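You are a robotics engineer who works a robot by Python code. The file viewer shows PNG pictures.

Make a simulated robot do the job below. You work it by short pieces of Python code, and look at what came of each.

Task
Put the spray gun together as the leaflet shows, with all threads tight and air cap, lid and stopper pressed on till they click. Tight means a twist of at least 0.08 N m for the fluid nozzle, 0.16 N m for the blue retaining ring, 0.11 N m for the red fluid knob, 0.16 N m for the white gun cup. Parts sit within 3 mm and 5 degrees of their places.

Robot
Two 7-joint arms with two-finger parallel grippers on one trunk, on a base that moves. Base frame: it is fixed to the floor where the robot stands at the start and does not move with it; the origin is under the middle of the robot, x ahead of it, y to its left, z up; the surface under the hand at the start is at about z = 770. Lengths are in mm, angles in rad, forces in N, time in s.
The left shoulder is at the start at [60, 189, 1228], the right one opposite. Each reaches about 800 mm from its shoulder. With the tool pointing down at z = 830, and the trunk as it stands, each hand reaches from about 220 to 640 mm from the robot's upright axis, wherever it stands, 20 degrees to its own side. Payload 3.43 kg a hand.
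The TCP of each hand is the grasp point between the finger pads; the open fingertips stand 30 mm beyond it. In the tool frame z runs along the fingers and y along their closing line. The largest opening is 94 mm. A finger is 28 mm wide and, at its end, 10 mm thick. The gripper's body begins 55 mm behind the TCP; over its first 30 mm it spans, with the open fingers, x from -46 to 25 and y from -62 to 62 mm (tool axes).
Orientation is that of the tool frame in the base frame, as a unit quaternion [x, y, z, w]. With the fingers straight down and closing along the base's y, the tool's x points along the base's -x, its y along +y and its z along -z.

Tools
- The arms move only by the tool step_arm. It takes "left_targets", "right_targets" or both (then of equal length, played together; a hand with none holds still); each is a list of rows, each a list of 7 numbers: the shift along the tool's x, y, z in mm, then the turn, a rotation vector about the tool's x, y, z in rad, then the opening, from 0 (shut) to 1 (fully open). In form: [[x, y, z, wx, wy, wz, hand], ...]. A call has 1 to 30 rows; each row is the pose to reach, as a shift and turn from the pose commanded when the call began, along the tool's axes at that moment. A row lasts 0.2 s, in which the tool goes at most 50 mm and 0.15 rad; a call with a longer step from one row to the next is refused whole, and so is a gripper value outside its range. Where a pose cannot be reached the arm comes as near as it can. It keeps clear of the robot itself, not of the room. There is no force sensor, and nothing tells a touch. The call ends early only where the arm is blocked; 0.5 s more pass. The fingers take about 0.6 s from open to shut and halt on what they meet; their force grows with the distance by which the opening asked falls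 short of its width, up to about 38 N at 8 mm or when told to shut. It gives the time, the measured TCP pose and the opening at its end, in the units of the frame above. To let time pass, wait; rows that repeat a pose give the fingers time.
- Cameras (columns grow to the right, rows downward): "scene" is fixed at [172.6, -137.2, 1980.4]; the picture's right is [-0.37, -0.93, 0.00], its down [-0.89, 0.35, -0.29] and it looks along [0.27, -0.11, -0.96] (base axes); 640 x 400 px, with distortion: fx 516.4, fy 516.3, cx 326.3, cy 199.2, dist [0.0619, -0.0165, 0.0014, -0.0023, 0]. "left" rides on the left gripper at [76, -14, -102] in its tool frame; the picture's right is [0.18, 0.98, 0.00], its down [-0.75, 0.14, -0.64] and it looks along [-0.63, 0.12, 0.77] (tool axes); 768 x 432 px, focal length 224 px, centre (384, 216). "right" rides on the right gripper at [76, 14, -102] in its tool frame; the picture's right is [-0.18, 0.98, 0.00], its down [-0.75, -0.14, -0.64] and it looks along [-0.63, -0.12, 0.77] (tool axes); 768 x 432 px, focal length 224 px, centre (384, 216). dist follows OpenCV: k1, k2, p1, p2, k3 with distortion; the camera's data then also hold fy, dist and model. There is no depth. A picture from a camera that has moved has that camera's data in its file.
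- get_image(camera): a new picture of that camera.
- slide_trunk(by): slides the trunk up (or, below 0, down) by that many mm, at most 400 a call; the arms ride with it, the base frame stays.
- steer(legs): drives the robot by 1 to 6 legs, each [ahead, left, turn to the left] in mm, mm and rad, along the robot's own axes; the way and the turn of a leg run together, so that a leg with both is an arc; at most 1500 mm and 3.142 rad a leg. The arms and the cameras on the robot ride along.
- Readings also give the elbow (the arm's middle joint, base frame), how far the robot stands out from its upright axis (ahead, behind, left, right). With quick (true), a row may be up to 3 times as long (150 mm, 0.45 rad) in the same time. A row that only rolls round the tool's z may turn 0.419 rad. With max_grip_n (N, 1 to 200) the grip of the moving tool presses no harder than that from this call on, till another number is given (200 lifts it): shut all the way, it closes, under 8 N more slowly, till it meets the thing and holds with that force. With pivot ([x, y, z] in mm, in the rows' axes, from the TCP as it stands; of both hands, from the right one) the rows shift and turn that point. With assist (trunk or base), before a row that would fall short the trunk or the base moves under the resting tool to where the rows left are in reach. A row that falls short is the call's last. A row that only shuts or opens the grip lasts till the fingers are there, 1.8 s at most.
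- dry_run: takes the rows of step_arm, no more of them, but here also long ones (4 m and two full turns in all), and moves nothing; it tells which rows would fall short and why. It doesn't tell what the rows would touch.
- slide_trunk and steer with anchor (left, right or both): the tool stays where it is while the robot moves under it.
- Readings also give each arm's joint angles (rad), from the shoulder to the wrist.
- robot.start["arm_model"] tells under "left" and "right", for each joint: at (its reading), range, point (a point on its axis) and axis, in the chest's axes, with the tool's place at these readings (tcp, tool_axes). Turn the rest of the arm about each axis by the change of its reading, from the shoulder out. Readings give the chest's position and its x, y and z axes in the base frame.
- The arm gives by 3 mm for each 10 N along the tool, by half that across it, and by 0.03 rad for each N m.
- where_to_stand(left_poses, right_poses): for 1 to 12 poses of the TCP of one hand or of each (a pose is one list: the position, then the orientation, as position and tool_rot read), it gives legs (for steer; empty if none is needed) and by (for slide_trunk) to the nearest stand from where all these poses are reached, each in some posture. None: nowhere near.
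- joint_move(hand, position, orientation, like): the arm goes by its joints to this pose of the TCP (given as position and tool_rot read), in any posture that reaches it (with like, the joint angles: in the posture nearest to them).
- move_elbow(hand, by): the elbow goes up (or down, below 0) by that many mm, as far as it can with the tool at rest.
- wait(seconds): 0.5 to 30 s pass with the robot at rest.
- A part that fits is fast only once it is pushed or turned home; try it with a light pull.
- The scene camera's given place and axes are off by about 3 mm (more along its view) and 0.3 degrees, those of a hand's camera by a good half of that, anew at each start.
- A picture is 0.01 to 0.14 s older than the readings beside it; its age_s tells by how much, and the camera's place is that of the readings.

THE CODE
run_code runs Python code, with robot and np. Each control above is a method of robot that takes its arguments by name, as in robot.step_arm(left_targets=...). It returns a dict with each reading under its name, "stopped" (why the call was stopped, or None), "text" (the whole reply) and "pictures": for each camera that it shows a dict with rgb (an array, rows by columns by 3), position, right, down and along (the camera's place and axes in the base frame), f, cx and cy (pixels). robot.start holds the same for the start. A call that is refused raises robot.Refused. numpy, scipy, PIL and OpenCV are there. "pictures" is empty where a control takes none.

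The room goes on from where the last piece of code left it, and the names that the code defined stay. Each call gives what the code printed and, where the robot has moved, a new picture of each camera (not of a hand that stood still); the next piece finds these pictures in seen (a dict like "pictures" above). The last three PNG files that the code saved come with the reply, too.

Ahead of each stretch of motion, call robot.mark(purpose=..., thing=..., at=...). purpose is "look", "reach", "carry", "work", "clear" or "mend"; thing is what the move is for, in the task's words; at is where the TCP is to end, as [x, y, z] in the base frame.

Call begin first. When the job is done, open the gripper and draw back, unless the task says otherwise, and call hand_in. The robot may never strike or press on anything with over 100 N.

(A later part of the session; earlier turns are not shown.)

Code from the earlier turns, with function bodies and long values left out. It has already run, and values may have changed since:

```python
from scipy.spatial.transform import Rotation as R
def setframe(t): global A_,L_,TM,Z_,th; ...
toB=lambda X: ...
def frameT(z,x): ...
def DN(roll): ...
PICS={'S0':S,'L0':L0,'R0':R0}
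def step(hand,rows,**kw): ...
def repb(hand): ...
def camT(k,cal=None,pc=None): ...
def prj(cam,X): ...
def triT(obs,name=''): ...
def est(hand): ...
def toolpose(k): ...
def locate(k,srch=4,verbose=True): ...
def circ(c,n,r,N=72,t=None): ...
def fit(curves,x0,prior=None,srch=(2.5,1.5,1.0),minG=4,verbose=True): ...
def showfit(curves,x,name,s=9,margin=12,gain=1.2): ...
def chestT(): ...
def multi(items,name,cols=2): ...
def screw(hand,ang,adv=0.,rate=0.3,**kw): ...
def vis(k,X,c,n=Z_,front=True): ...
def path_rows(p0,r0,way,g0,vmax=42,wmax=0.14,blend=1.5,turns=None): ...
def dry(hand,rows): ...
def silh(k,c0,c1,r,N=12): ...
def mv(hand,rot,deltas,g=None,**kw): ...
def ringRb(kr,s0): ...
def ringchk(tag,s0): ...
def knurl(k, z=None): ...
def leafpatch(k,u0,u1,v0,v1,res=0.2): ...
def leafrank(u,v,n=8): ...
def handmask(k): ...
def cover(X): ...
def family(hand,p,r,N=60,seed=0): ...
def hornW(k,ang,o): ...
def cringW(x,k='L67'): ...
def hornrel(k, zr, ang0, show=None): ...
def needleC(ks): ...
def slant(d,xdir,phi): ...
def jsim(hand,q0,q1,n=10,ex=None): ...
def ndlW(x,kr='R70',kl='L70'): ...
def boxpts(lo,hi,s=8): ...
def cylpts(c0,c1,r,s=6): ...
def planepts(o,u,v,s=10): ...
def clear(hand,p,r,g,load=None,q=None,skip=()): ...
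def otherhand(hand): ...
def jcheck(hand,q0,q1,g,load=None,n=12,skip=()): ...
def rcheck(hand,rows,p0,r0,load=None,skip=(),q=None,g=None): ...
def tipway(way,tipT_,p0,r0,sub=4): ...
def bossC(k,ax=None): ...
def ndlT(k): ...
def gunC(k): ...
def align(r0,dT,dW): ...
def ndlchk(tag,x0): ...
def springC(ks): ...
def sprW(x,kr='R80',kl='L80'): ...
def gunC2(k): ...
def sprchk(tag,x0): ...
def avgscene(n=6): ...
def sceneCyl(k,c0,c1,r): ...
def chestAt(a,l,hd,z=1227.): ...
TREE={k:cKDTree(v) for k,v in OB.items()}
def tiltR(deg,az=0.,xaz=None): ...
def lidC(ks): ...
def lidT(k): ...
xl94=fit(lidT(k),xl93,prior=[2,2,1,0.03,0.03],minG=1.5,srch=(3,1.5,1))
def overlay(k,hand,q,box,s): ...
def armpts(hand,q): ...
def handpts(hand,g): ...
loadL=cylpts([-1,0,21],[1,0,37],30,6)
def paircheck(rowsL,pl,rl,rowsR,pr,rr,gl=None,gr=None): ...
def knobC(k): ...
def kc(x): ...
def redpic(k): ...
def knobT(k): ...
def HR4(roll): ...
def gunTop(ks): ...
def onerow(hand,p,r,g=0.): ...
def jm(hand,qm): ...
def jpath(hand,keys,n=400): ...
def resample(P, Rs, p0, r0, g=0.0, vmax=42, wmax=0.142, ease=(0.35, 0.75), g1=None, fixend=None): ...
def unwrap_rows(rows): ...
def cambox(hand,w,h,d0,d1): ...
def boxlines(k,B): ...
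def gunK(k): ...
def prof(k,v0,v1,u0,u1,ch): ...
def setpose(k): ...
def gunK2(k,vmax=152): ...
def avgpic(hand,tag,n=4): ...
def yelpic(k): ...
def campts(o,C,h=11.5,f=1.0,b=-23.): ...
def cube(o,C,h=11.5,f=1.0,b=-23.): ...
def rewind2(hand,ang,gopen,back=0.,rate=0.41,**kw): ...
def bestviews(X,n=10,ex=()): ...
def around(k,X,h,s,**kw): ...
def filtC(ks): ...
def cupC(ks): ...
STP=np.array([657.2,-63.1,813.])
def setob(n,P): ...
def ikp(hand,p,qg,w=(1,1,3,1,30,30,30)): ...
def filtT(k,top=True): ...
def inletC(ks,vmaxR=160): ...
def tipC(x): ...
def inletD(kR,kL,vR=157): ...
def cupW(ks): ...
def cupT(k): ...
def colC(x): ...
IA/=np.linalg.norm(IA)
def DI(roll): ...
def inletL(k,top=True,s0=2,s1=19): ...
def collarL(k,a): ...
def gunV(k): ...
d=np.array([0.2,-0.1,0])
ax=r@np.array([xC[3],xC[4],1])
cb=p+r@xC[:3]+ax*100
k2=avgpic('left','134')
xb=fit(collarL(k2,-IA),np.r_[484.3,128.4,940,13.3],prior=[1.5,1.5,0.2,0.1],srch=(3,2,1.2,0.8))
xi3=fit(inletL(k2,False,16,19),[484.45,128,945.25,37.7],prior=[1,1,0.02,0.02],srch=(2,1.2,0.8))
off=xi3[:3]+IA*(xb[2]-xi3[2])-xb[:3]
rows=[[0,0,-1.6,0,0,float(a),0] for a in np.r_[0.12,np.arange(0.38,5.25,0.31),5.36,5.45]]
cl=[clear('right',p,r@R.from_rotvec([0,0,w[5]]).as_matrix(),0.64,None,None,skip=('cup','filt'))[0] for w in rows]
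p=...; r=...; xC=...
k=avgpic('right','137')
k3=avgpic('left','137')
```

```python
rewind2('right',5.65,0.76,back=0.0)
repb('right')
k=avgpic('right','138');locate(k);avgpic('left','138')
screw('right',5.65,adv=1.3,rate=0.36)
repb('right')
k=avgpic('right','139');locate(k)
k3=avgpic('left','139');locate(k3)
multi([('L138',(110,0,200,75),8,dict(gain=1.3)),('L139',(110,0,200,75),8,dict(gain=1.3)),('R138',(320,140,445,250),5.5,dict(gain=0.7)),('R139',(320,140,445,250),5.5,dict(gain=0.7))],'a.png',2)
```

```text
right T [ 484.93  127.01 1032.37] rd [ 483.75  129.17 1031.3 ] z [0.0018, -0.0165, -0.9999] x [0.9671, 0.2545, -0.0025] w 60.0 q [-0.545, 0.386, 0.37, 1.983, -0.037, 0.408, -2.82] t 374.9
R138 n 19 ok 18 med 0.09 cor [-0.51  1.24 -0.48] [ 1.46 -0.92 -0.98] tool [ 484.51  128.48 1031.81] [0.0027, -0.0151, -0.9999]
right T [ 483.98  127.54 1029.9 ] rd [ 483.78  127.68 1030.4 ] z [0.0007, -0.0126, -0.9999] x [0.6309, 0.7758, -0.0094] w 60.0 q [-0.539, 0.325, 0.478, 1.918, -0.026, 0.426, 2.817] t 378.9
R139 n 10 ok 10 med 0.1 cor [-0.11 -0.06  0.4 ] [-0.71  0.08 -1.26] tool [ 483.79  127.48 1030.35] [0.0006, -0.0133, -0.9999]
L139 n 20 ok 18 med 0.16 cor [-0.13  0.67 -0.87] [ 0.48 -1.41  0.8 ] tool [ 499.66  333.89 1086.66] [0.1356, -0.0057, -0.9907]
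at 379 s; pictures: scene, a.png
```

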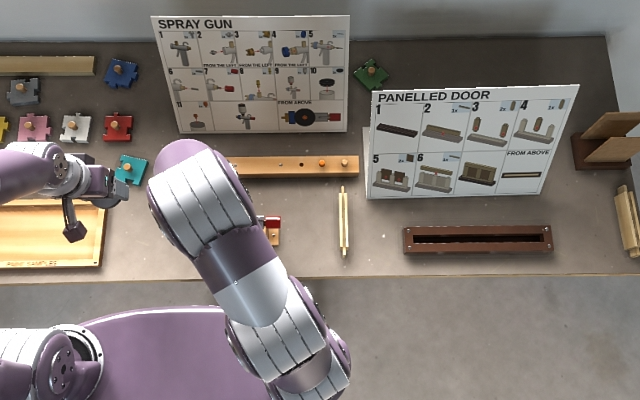

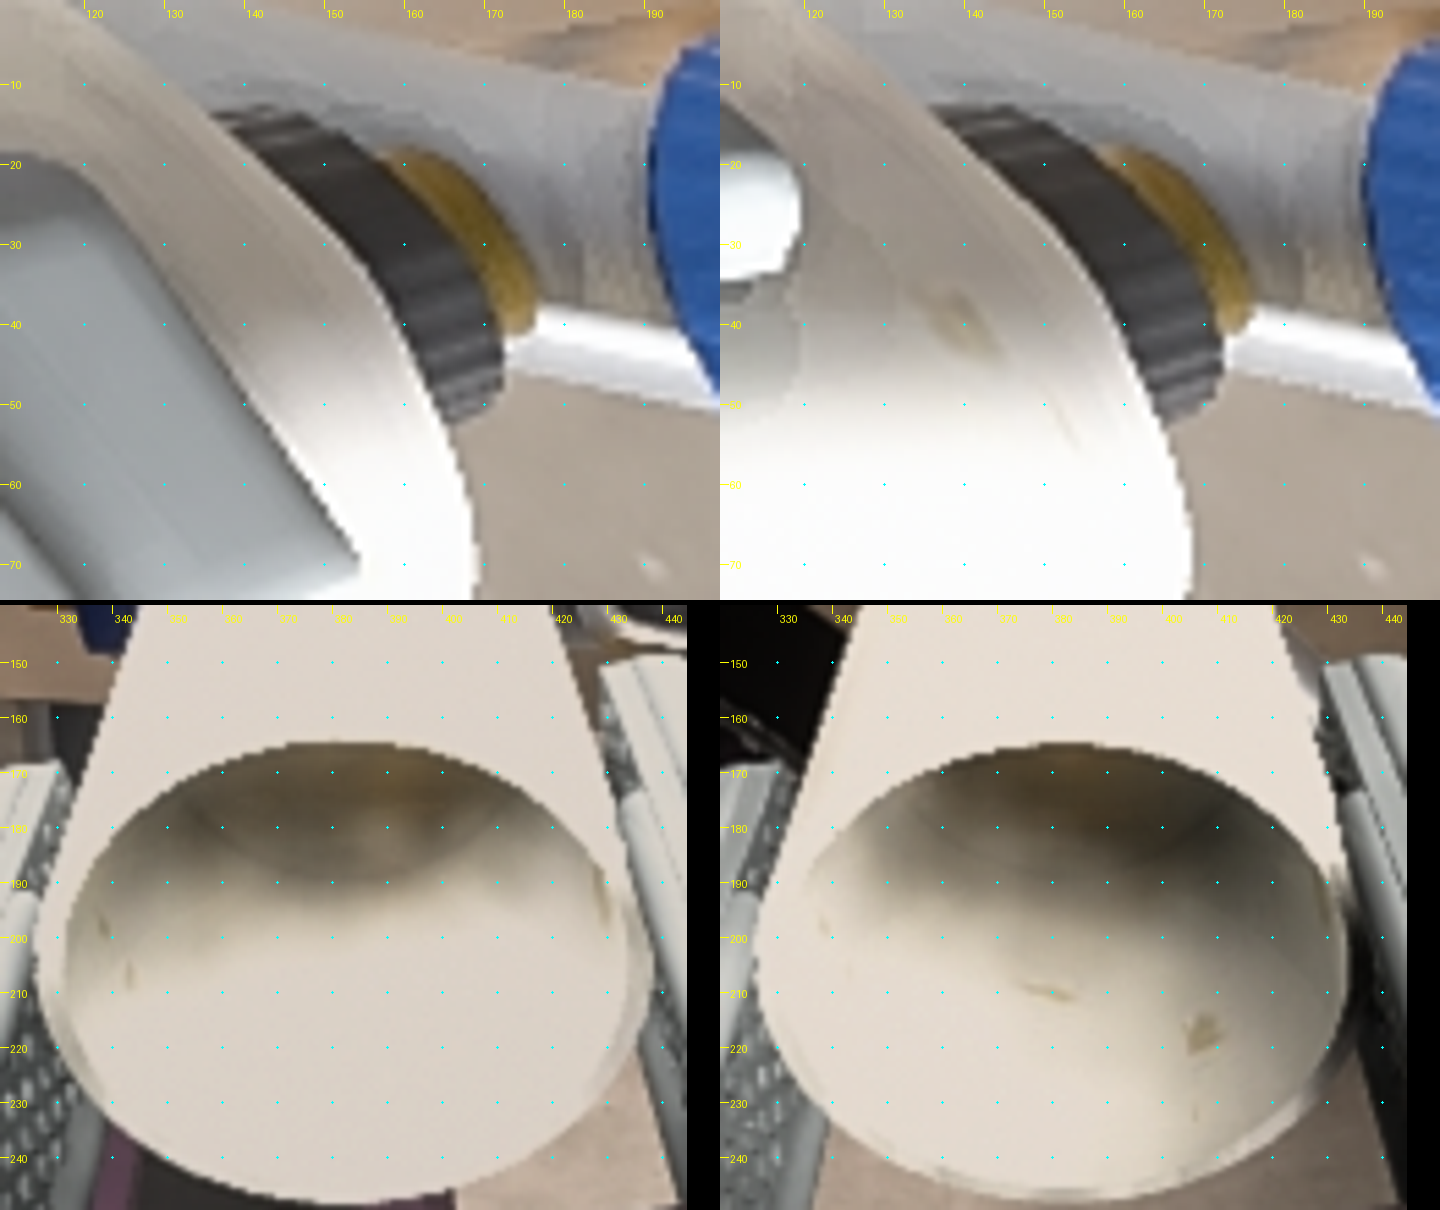

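```python
rewind2('right',5.0,0.76,back=0.0)
repb('right')
k=avgpic('right','140');locate(k);avgpic('left','140')
screw('right',2.7,adv=0.5,rate=0.25)
repb('right')
k=avgpic('right','141');locate(k)
k3=avgpic('left','141');locate(k3)
multi([('L140',(70,0,200,110),6,dict(gain=1.0)),('L141',(70,0,200,110),6,dict(gain=1.0)),('R140',(320,110,445,250),5,dict(gain=0.7)),('R141',(320,110,445,250),5,dict(gain=0.7))],'a.png',2)
```

```text
right T [ 482.86  128.43 1029.93] rd [ 483.07  128.7  1030.2 ] z [0.0072, -0.017, -0.9998] x [0.9245, -0.381, 0.0132] w 60.7 q [-0.548, 0.363, 0.428, 1.953, -0.044, 0.401, -2.166] t 383.7
R140 n 19 ok 15 med 0.1 cor [0.16 0.1  0.47] [ 1.1  -0.11  0.17] tool [ 483.03  128.64 1030.43] [0.0073, -0.0159, -0.9998]
right T [ 483.75  128.8  1029.8 ] rd [ 484.32  127.68 1029.5 ] z [0.0047, -0.0137, -0.9999] x [-0.9982, -0.06, -0.0039] w 59.6 q [-0.545, 0.333, 0.478, 1.923, -0.035, 0.408, 0.515] t 386.6
R141 n 25 ok 24 med 0.09 cor [ 0.51 -0.75  0.06] [ 0.1   0.02 -1.89] tool [ 484.23  127.92 1029.86] [0.0047, -0.0136, -0.9999]
L141 n 20 ok 18 med 0.13 cor [-0.68  0.11 -1.05] [-1.16 -0.89  0.68] tool [ 500.05  333.52 1086.71] [0.1348, -0.0053, -0.9909]
at 387 s; pictures: scene, right, a.png
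```

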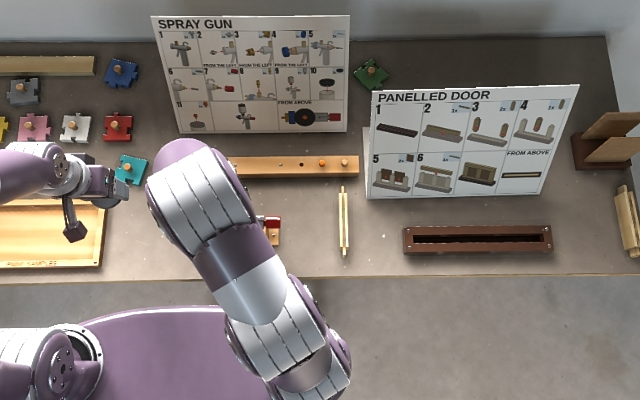

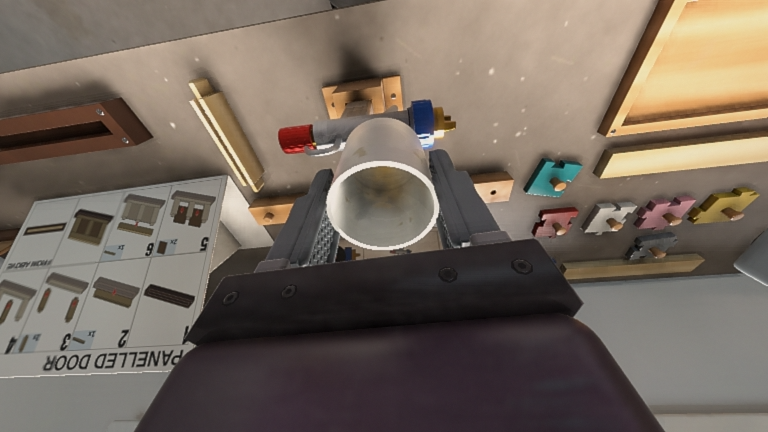

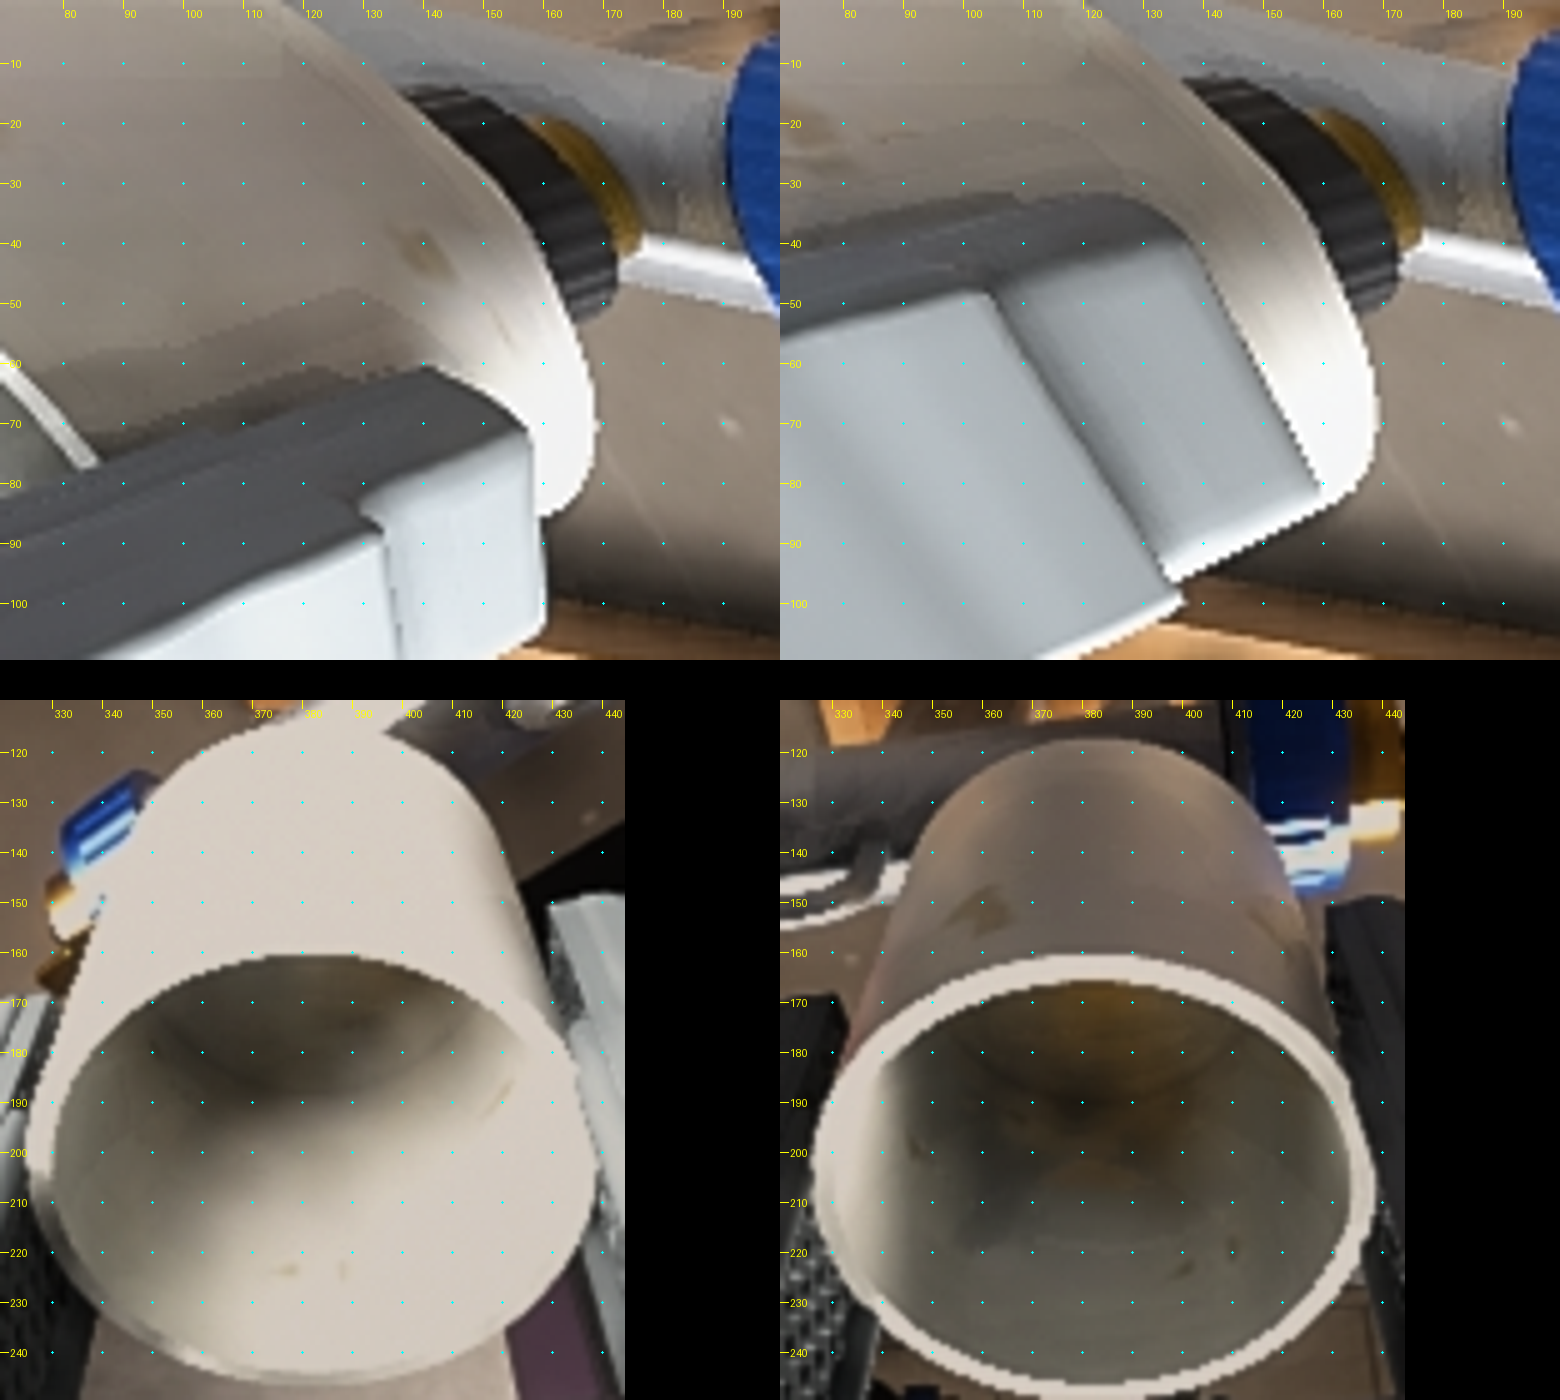

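```python
CH=chestT()
p0,r0=toolpose('R141');xC=fit(cupT('R141'),[0.4,0.25,-4.5,0,0],prior=[2,2,1,0.02,0.02],srch=(3,2,1.2,0.8))
CUP=p0+r0@xC[:3];CA=-r0@np.array([xC[3],xC[4],1]);print(CUP,np.round(CA,4).tolist())
setob('cup',np.vstack([cylpts(CUP,CUP-CA*64,30.3,4),cylpts(CUP-CA*64,CUP-CA*100,18,5)]));TREE.pop('filt',None)
setob('peg',cylpts([656.5,-118.2,811],[656.5,-118.2,800],9,3))
# stopper from several pictures
print([b[:4] for b in bestviews(STP,8)])
ks=['R135','R137','R139','R141','L130','R123']
multi([around(k,STP-[0,0,5],14,16,gain=1.2,pts=prj(k,np.vstack([circ(STP-[0,0,2],Z_,6.8,24),circ(STP-[0,0,12],Z_,6.8,24)]))) for k in ks],'a.png',3)
rT=DN(0.0);Pt=STP+[0,0,58]
way=[(p0+[0,0,46],r0,0.78,22),(p0+[70,-78,52],rT,0.6),(Pt+[-14,16,60],rT,0.34),(Pt,rT,0.3,28)]
rows=path_rows(p0,r0,way,0.78)
otherhand('left')
rcheck('right',rows,p0,r0)
dry('right',rows)
```

```text
fit [ 0.47  0.06 -6.71 -0.    0.01] n [49, 44, 24] rms px 0.2 sd [0.05 0.05 0.08 0.   0.  ]
[ 483.72  128.04 1036.57] [-0.0063, 0.0081, 1.0]
[(0.76, 'R122', 354, 234), (0.91, 'R120', 358, 198), (1.01, 'R129', 385, 197), (1.14, 'R130', 384, 177), (1.19, 'R128', 386, 173), (1.27, 'L48', 528, 42), (1.27, 'L65', 233, 56), (1.28, 'L47', 527, 44)]
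0 [ 484.  128. 1036.] [-0.54  0.32  0.48  1.91 -0.03  0.43  0.51]  [(6, 'cup'), (62, 'gun'), (89, 'boss')]
1 [ 484.  128. 1055.] [-0.54  0.27  0.47  1.91 -0.03  0.49  0.5 ]  [(6, 'cup'), (80, 'gun'), (91, 'other')]
2 [ 489.  122. 1072.] [-0.52  0.23  0.47  1.9  -0.02  0.55  0.48]  [(6, 'cup'), (97, 'gun'), (97, 'other')]
3 [ 510.   99. 1078.] [-0.43  0.23  0.47  1.86 -0.02  0.58  0.4 ]  [(12, 'cup'), (103, 'gun'), (122, 'other')]
4 [ 536.   70. 1080.] [-0.32  0.26  0.47  1.8  -0.01  0.61  0.3 ]  [(18, 'cup'), (110, 'gun'), (135, 'boss')]
5 [ 559.   45. 1070.] [-0.23  0.32  0.47  1.74  0.    0.62  0.23]  [(46, 'cup'), (111, 'gun'), (133, 'boss')]
6 [ 577.   25. 1043.] [-0.17  0.41  0.47  1.68  0.    0.58  0.17]  [(70, 'cup'), (101, 'gun'), (119, 'boss')]
7 [ 595.    6. 1013.] [-0.12  0.52  0.47  1.61  0.    0.54  0.11]  [(83, 'cup'), (103, 'gun'), (109, 'boss')]
8 [612. -13. 984.] [-0.07  0.63  0.47  1.52  0.    0.52  0.06]  [(87, 'cup'), (110, 'boss'), (117, 'gun')]
9 [630. -32. 954.] [-0.02  0.74  0.47  1.41  0.    0.52  0.01]  [(93, 'leafD'), (103, 'cup'), (112, 'stop')]
10 [643. -47. 926.] [ 0.01  0.85  0.47  1.31  0.    0.52 -0.02]  [(67, 'leafD'), (84, 'stop'), (92, 'stile')]
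11 [650. -55. 901.] [ 0.03  0.93  0.46  1.23  0.    0.51 -0.04]  [(54, 'leafD'), (59, 'stop'), (67, 'peg')]
12 [655. -61. 879.] [ 0.04  1.01  0.46  1.16  0.    0.51 -0.05]  [(37, 'stop'), (46, 'peg'), (48, 'leafD')]
13 [657. -63. 871.] [ 0.05  1.04  0.46  1.13  0.    0.51 -0.05]  [(30, 'stop'), (38, 'peg'), (40, 'rack')]
14 rows: every row is in reach
at 387 s; pictures: scene, a.png
```

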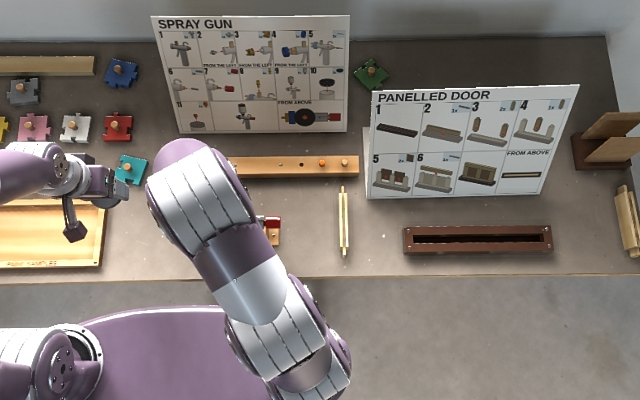

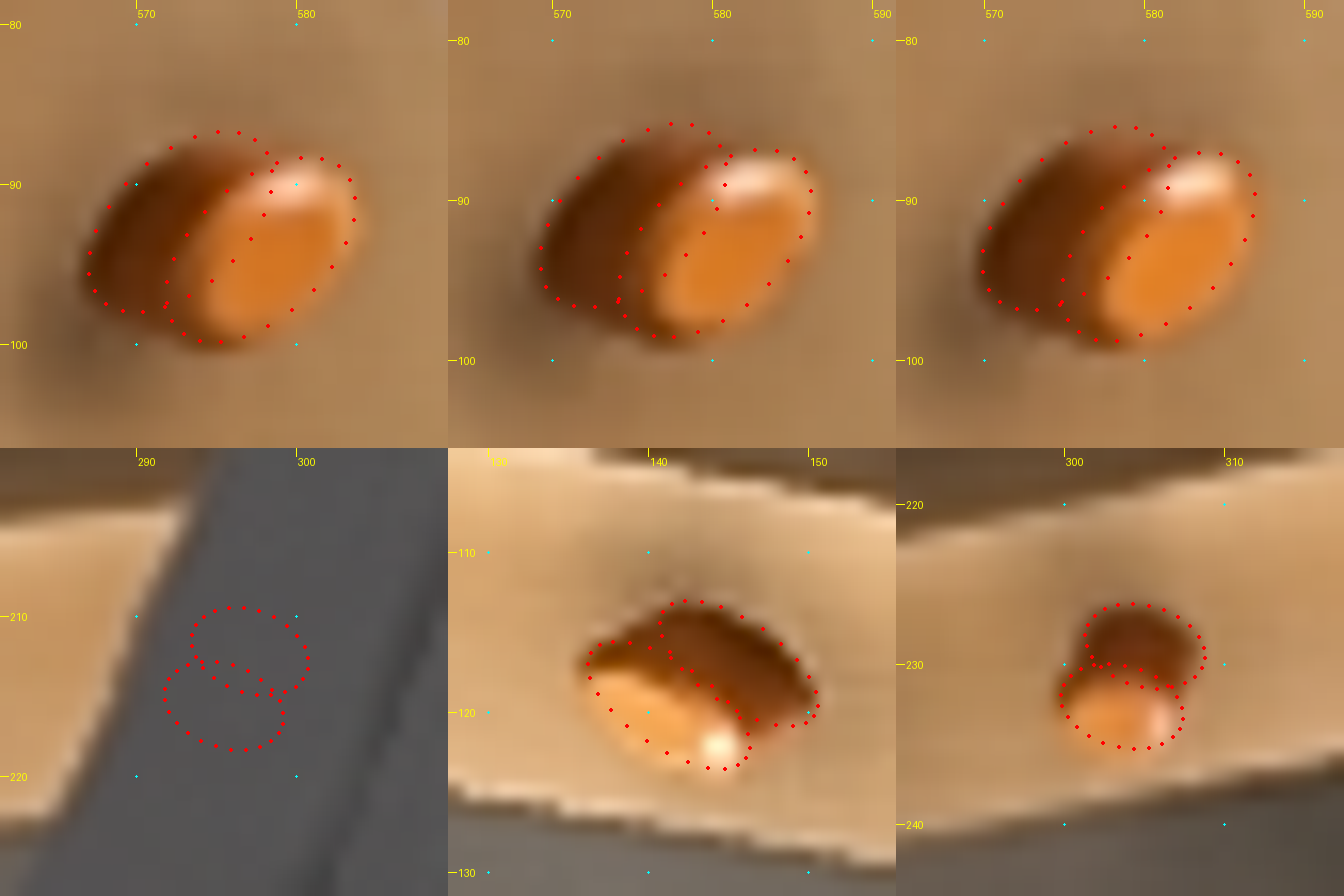

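```python
STP=np.array([657.3,-63.1,813.5]);Pt=STP+[0,0,55]
way=[(p0+[0,0,58],r0,0.78,24),(p0+[75,-84,58],rT,0.62),(Pt+[-14,16,60],rT,0.34),(Pt,rT,0.3,28)]
rows=path_rows(p0,r0,way,0.78)
print([clear('right',p0+r0@w[:3],r0@R.from_rotvec(w[3:6]).as_matrix(),w[6])[0] for w in rows])
robot.mark(purpose='clear',thing='white gun cup',at=list(map(float,toB(p0+[0,0,58]))))
step('right',[[0,0,0,0,0,0,0.78]])
robot.mark(purpose='reach',thing='orange stopper',at=list(map(float,toB(STP+[0,0,18.6]))))
step('right',rows)
CH=chestT();repb('right')
k=avgpic('right','142');locate(k)
k2=avgpic('left','142');locate(k2)
PICS['S142']=avgscene(6)
multi([around(k,STP-[0,0,5],30,12,gain=1.2,pts=prj(k,np.vstack([circ(STP-[0,0,2.5],Z_,6.8,24),circ(STP-[0,0,12],Z_,6.8,24)]))),('L142',(0,0,260,130),4,dict(gain=1.0))],'a.png',2)
```

```text
[(6, 'cup'), (6, 'cup'), (15, 'cup'), (22, 'cup'), (23, 'cup'), (46, 'cup'), (70, 'cup'), (86, 'cup'), (88, 'cup'), (96, 'leafD'), (69, 'leafD'), (55, 'leafD'), (35, 'stop'), (28, 'stop')]
right T [655.1  -66.33 868.21] rd [655.81 -65.77 868.6 ] z [-0.0012, -0.0001, -1.0] x [-1.0, 0.0087, 0.0012] w 28.4 q [0.052, 1.068, 0.372, 1.22, -0.002, 0.48, -0.044] t 391.0
R142 n 2 ok 0 med 2.4 cor [0.27 0.02 0.26] [-0.94  0.16 -1.48] tool [655.33 -66.51 868.48] [-0.0013, -0.001, -1.0]
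L142 n 21 ok 20 med 0.16 cor [-0.6  -0.3  -0.85] [-0.28 -0.69  1.34] tool [ 499.97  332.82 1086.92] [0.1347, -0.0039, -0.9909]
at 391 s; pictures: scene, right
```

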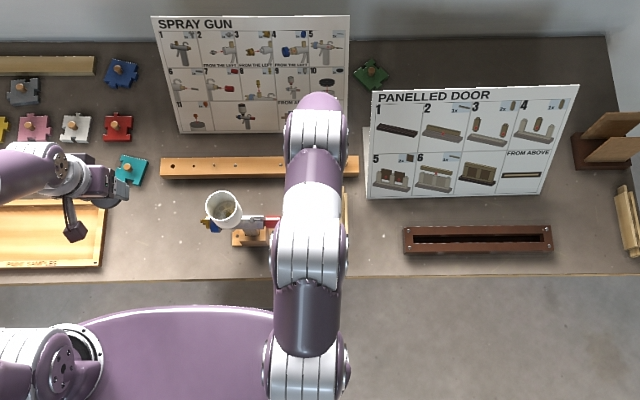

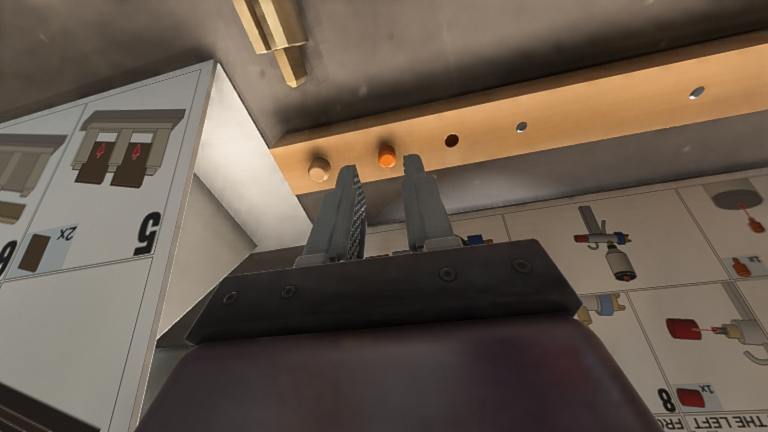

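```python
k='R142';p,r=setpose(k);redpic(k)
def stopC(ks):
    def c(x):
        o=np.array(x[:3]);out=[]
        for k in ks:
            c1=o-Z_*x[4];X1=circ(c1,Z_,x[3],48);out.append((k,None,X1,vis(k,X1,c1)))
            out+=[(k,None,X) for X in silh(k,o-Z_*3.5,o-Z_*10,x[3],8)]
            c0=o-Z_*1.0;X0=circ(c0,Z_,x[5],48);d=X0-c0;v=camT(k)[0]-c0;v[2]=0;m=(d@v)/np.linalg.norm(v)/x[5]<-0.5
            out.append((k,None,X0,m))
        return out
    return c
xs=fit(stopC(['R142']),[657.3,-63.1,813.5,6.8,12,6.2],prior=[2,2,0.1,0.5,0.1,0.5],srch=(2.5,1.5,1))
showfit(stopC(['R142']),xs,'a.png',s=16)
print(r.T@(xs[:3]-p))
xq=fit(cupW(['L142','S142']),np.r_[CUP,30.2,27.4,64,CA[0],CA[1]],prior=[3,3,0.5,0.2,0.2,0.2,0.01,0.01],srch=(3,2,1.2,0.8));print(np.round(xq,3))
multi([('L142',(0,0,260,160),5,dict(gain=1.0,pts=prj('L142',circ(xq[:3],CA,30.2,40))))],'b.png',1)
multi([('S142',(195,180,275,250),10,dict(gain=1.0,pts=prj('S142',circ(xq[:3],CA,30.2,40))))],'c.png',1)
```

```text
fit [655.38 -62.97 813.5    6.89  11.99   6.77] n [22, 8, 8, 16] rms px 0.23 sd [0.14 0.05 0.1  0.06 0.1  0.13]
[ 0.03  3.13 54.9 ]
fit [ 485.26  127.7  1036.86   30.35   27.4    64.      0.      0.  ] n [21, 14, 0, 48] rms px 0.14 sd [0.14 0.15 0.19 0.14 0.2  0.2  0.   0.01]
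[ 485.26  127.7  1036.86   30.35   27.4    64.      0.      0.  ]
at 391 s; pictures: a.png, b.png, c.png
```

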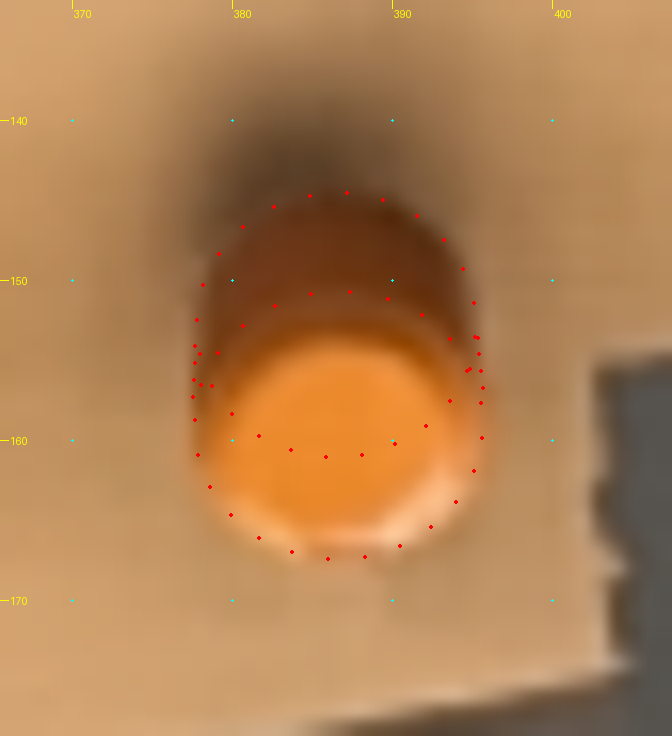

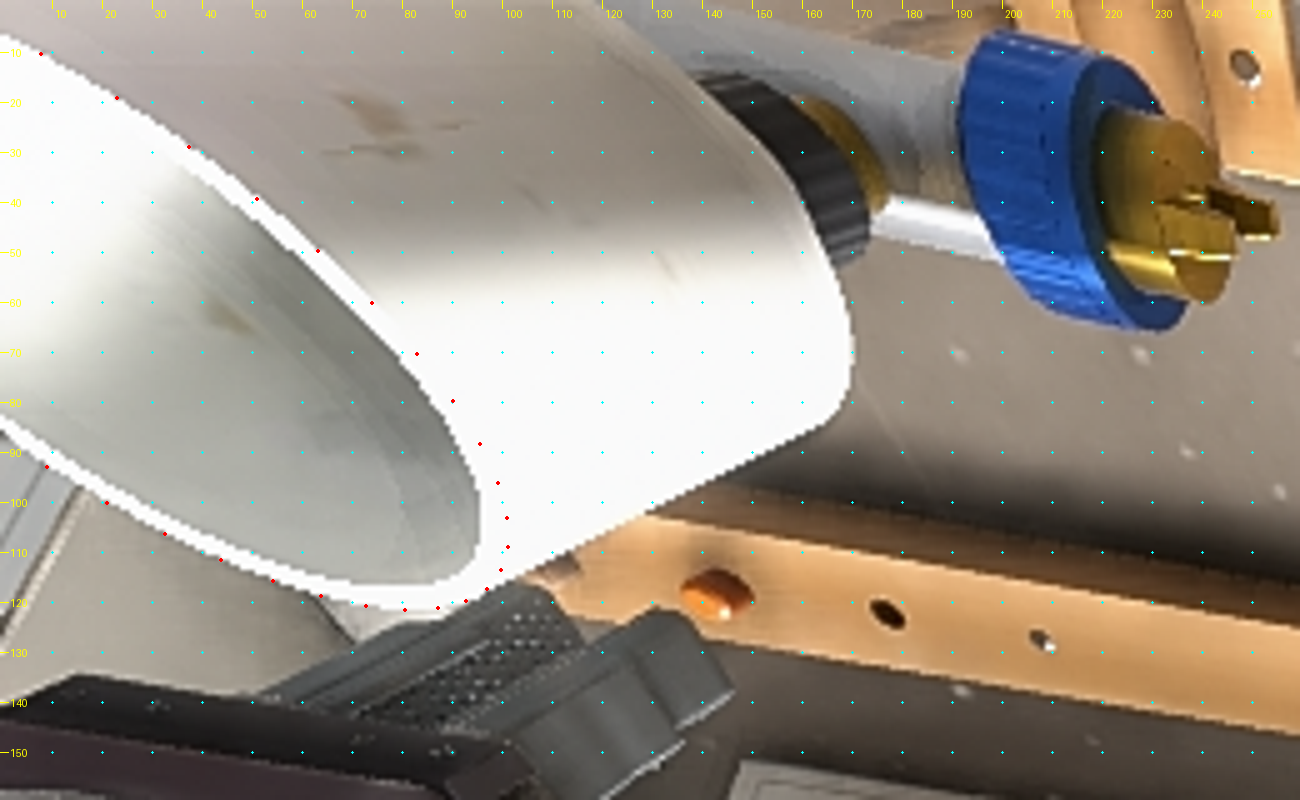

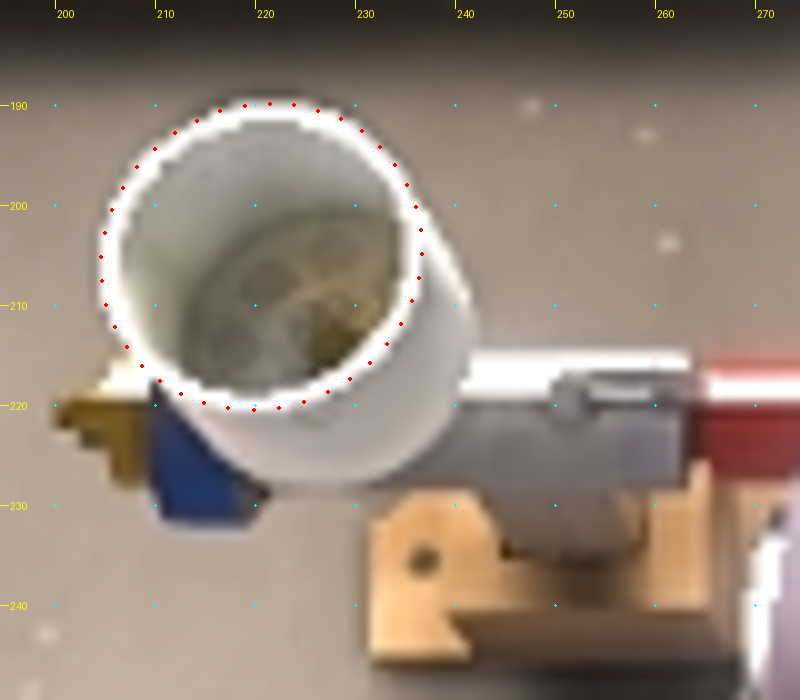

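```python
multi([('R142',(370,110,540,175),8,dict(gain=1.1)),('L142',(90,100,220,150),10,dict(gain=1.1,pts=prj('L142',np.array([[x,y,28.3] for x in (-14,-7,0,7,14) for y in (-14.2,14.2,-24.2,24.2)])@r.T+p)))],'a.png',1)
print(triT([('R142',451.3,140.6),('L142',177.3,122.3)],'filter hole'))
```

```text
filter hole [655.76 -12.51 800.61] res [ 0.09  0.25  0.01 -0.59]
[655.76 -12.51 800.61]
at 391 s; pictures: a.png
```

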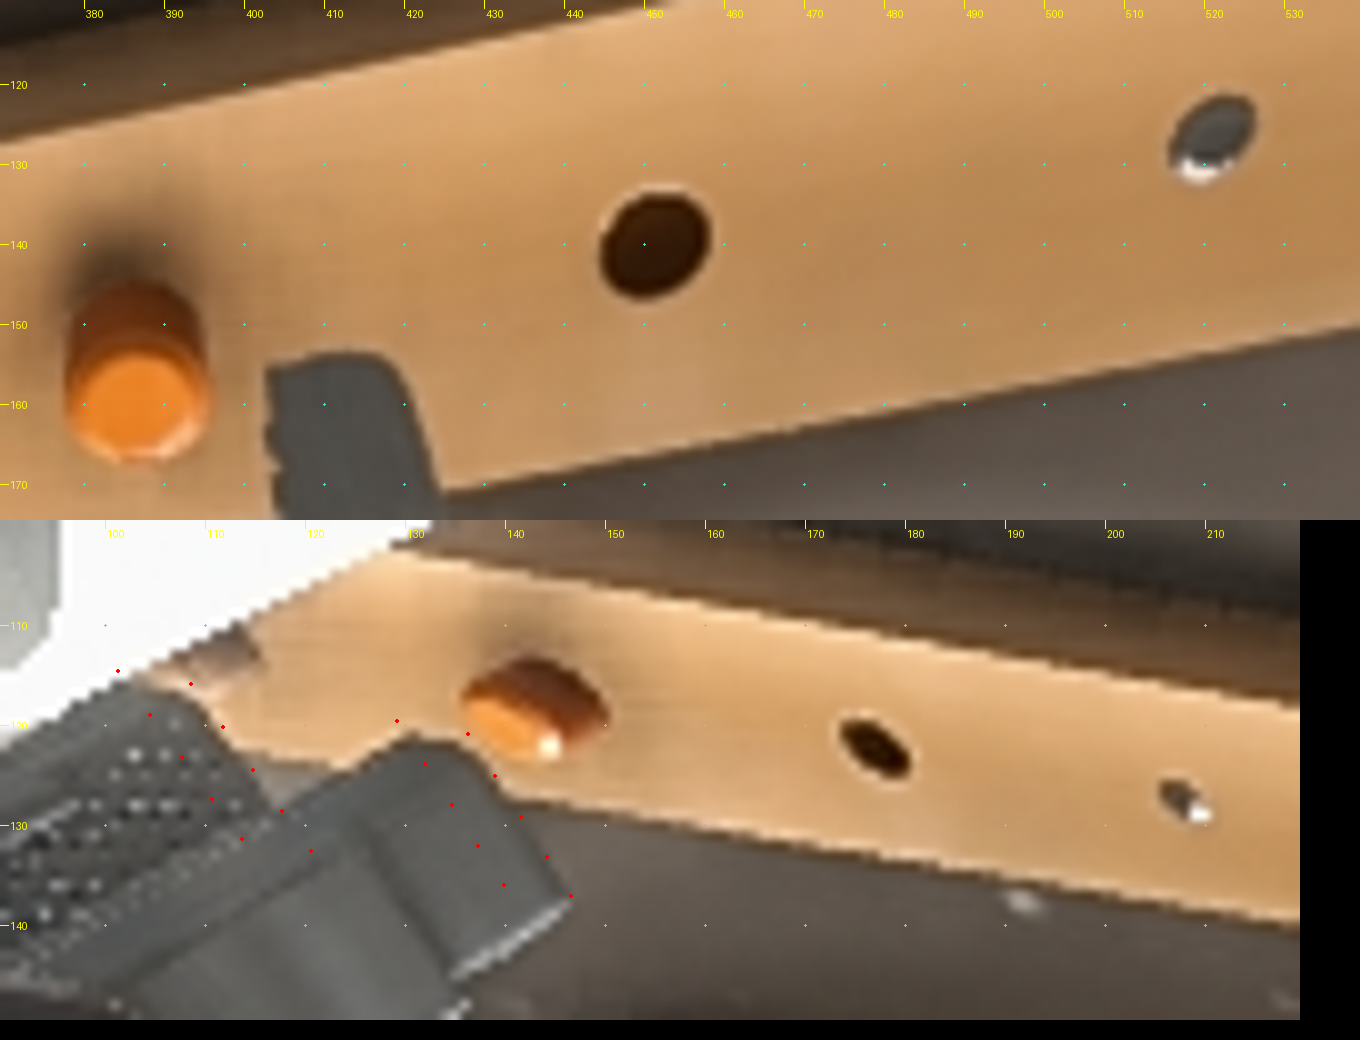

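```python
d=np.array([-0.5,3.1,35.6])
rows=[[float(d[0]*f1),float(d[1]*f1),float(d[2]*f),0,0,0,g] for f1,f,g in ((0.7,0.25,0.29),(1,0.62,0.27),(1,0.9,0.25),(1,1,0.23))]
step('right',rows,max_grip_n=24)
repb('right')
k=avgpic('right','143',3);p,r=setpose(k)
xs=fit(stopC(['R143']),[655.4,-63,813.5,6.85,12,6.7],prior=[2,2,0.1,0.2,0.1,0.2],srch=(2.5,1.5,1));print(r.T@(xs[:3]-p))
showfit(stopC(['R143']),xs,'a.png',s=14)
```

```text
right T [655.2  -61.99 833.9 ] rd [654.38 -62.58 832.8 ] z [0.0013, 0.0002, -1.0] x [-1.0, 0.0089, -0.0013] w 21.6 q [0.045, 1.171, 0.37, 1.147, -0.002, 0.449, -0.035] t 392.9
fit [653.98 -63.22 813.5    6.38  12.     6.82] n [18, 8, 8, 13] rms px 0.33 sd [0.13 0.06 0.1  0.06 0.1  0.12]
[ 0.83 -0.94 19.85]
at 393 s; pictures: scene, right, a.png
```

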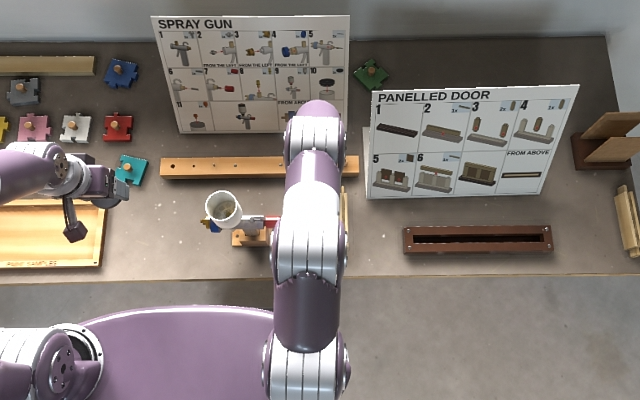

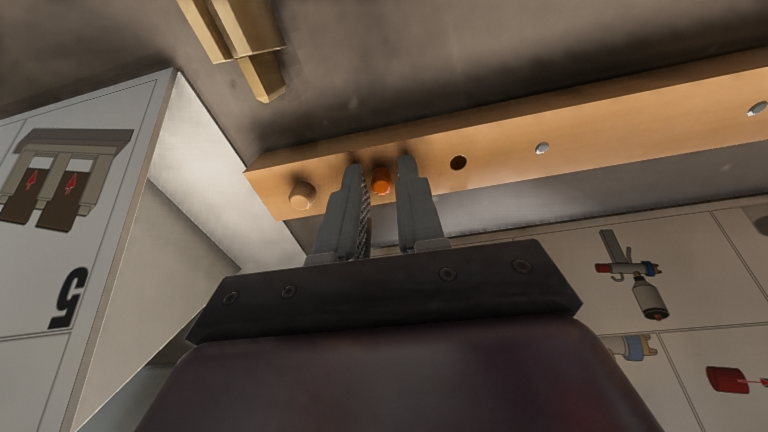

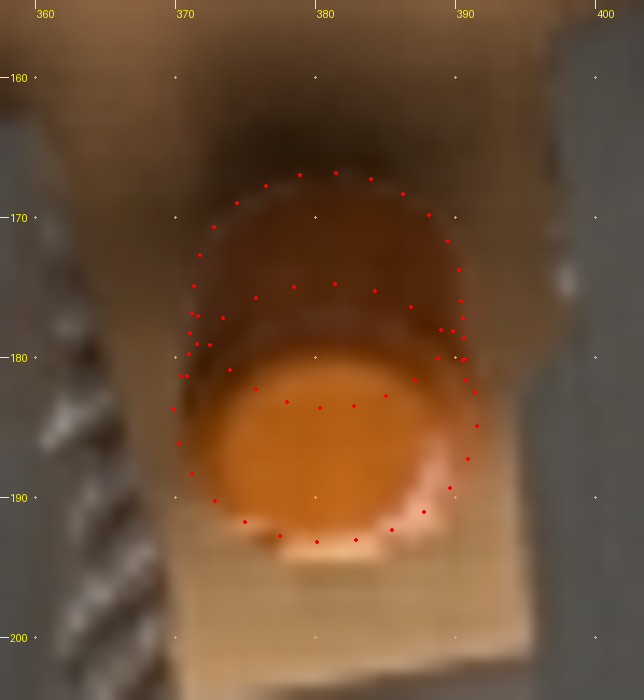

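```python
step('right',[[0,-0.7,1.2,0,0,0,0.2],[0,-0.7,1.2,0,0,0,0.0]])
repb('right')
k=avgpic('right','144',3);setpose(k)
k2=avgpic('left','144');locate(k2)
print(xl94)
xl=fit(lidT(k2),xl94,prior=[2,1,1,0.02,0.02],srch=(3,2,1.2,0.8));print(np.round(xl,4).tolist())
showfit(lidT(k2),xl,'a.png',s=6)
multi([('R144',(350,140,420,210),10,dict(gain=1.5))],'b.png',1)
CUP=np.array([485.0,127.9,1036.7]);CA=np.array([0.002,0.008,1.]);CA/=np.linalg.norm(CA)
la=R.from_rotvec([xl[3],xl[4],0]).as_matrix()[:,2];print(la)
RL=frameT(-CA,[-1,0,0])@R.from_rotvec([xl[3],xl[4],0]).as_matrix().T
PLh=CUP+CA*(15+8)-RL@xl[:3];print(PLh,RL[:,2])
pl,rl=toolpose(k2);pr,rr=est('right')
rowsL=path_rows(pl,rl,[(PLh+[4,50,16],RL,0.,22),(PLh+[0,0,11],RL,0.,16),(PLh,RL,0.,9)],0.)
PV=np.array([497,-52,1116.]);rV=DN(0.0)
rowsR=path_rows(pr,rr,[(pr+[0,0,16],rr,0.,11),(pr+[-8,2,70],rV,0.,36),(PV+[30,0,-25],rV,0.,42),(PV,rV,0.,28)],0.)
TREE.pop('stop',None);TREE.pop('other',None)
rcheck('left',rowsL,pl,rl,loadL,g=0.63);rcheck('right',rowsR,pr,rr,cylpts([0,0,19],[0,0,41],5,4),g=0.15)
paircheck(rowsL,pl,rl,rowsR,pr,rr,0.63,0.15)
dry('left',rowsL);dry('right',rowsR)
```

```text
right T [655.9  -62.53 832.32] rd [656.17 -63.07 832.8 ] z [-0.0011, -0.0007, -1.0] x [-1.0, 0.0083, 0.0011] w 12.7 q [0.045, 1.18, 0.367, 1.138, -0.002, 0.457, -0.035] t 394.3
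L144 n 21 ok 19 med 0.14 cor [-0.62 -0.35 -0.87] [-0.16 -0.8   1.04] tool [ 499.94  332.84 1086.91] [0.1349, -0.0039, -0.9909]
[-1.41  0.22 21.63 -0.    0.14]
fit [-1.46  0.24 21.53 -0.    0.13] n [48, 16, 17] rms px 0.15 sd [0.14 0.05 0.26 0.   0.  ]
[-1.4643, 0.2397, 21.5294, -0.0028, 0.1345]
[0.13 0.   0.99]
[ 480.75  128.07 1080.85] [ 0.13 -0.01 -0.99]
0 [ 499.  326. 1087.] [-0.04 -0.12  0.73  1.98 -0.01  0.41  0.05]  [(129, 'cup')]
1 [ 497.  306. 1089.] [-0.11 -0.12  0.73  1.98 -0.03  0.42  0.14]  [(110, 'cup'), (149, 'gun')]
2 [ 495.  284. 1090.] [-0.19 -0.12  0.73  1.97 -0.05  0.43  0.24]  [(89, 'cup'), (139, 'gun')]
3 [ 493.  262. 1091.] [-0.27 -0.12  0.73  1.96 -0.07  0.44  0.34]  [(69, 'cup'), (132, 'gun')]
4 [ 491.  240. 1093.] [-0.35 -0.11  0.73  1.94 -0.09  0.45  0.43]  [(50, 'cup'), (129, 'gun')]
5 [ 489.  219. 1094.] [-0.42 -0.1   0.73  1.91 -0.1   0.47  0.51]  [(35, 'cup'), (124, 'gun')]
6 [ 487.  197. 1096.] [-0.49 -0.08  0.73  1.88 -0.12  0.49  0.59]  [(24, 'cup'), (118, 'gun')]
7 [ 485.  177. 1096.] [-0.55 -0.06  0.73  1.85 -0.13  0.51  0.66]  [(23, 'cup'), (114, 'gun')]
8 [ 483.  160. 1095.] [-0.6  -0.04  0.73  1.81 -0.13  0.52  0.71]  [(22, 'cup'), (112, 'gun')]
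9 [ 482.  144. 1093.] [-0.64 -0.01  0.73  1.78 -0.14  0.54  0.76]  [(20, 'cup'), (111, 'gun'), (146, 'boss')]
10 [ 481.  131. 1091.] [-0.68  0.01  0.73  1.75 -0.15  0.54  0.8 ]  [(17, 'cup'), (108, 'gun'), (139, 'boss')]
11 [ 481.  128. 1084.] [-0.68  0.03  0.73  1.75 -0.15  0.52  0.82]  [(10, 'cup'), (101, 'gun'), (132, 'boss')]
12 [ 481.  128. 1081.] [-0.68  0.04  0.73  1.75 -0.16  0.51  0.82]  [(7, 'cup'), (98, 'gun'), (129, 'boss')]
0 [656. -63. 836.] [ 0.05  1.18  0.37  1.14 -0.    0.46 -0.04]  [(3, 'rack'), (23, 'table'), (29, 'peg')]
1 [656. -63. 846.] [ 0.05  1.14  0.37  1.17 -0.    0.47 -0.04]  [(3, 'rack'), (30, 'peg'), (34, 'table')]
2 [653. -62. 870.] [ 0.05  1.07  0.37  1.24  0.    0.47 -0.04]  [(27, 'rack'), (43, 'peg'), (47, 'leafD')]
3 [645. -61. 903.] [ 0.04  0.96  0.37  1.34  0.    0.47 -0.05]  [(50, 'leafD'), (60, 'rack'), (68, 'peg')]
4 [627. -59. 936.] [ 0.04  0.83  0.37  1.48  0.    0.46 -0.05]  [(67, 'leafD'), (92, 'stile'), (93, 'rack')]
5 [605. -58. 969.] [ 0.04  0.7   0.37  1.62  0.    0.45 -0.05]  [(95, 'leafD'), (119, 'boss'), (120, 'stile')]
6 [ 584.  -56. 1002.] [ 0.04  0.57  0.37  1.74  0.    0.46 -0.04]  [(115, 'boss'), (119, 'cup'), (124, 'leafD')]
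7 [ 563.  -55. 1035.] [ 0.04  0.44  0.37  1.84  0.    0.48 -0.04]  [(119, 'cup'), (122, 'boss'), (131, 'gun')]
8 [ 542.  -53. 1068.] [ 0.04  0.31  0.37  1.93  0.    0.53 -0.04]  [(131, 'cup'), (139, 'boss'), (141, 'gun')]
9 [ 521.  -52. 1095.] [ 0.04  0.2   0.37  2.    0.    0.58 -0.04]  [(138, 'cup')]
10 [ 503.  -52. 1111.] [ 0.04  0.11  0.37  2.06  0.    0.6  -0.04]  [(140, 'cup')]
11 [ 497.  -52. 1116.] [ 0.04  0.08  0.37  2.08  0.    0.61 -0.04]  [(142, 'cup')]
between arms [269, 252, 236, 216, 195, 181, 155, 124, 103, 85, 72, 69, 69]
13 rows: every row is in reach
12 rows: every row is in reach
at 394 s; pictures: scene, right, a.png, b.png
```

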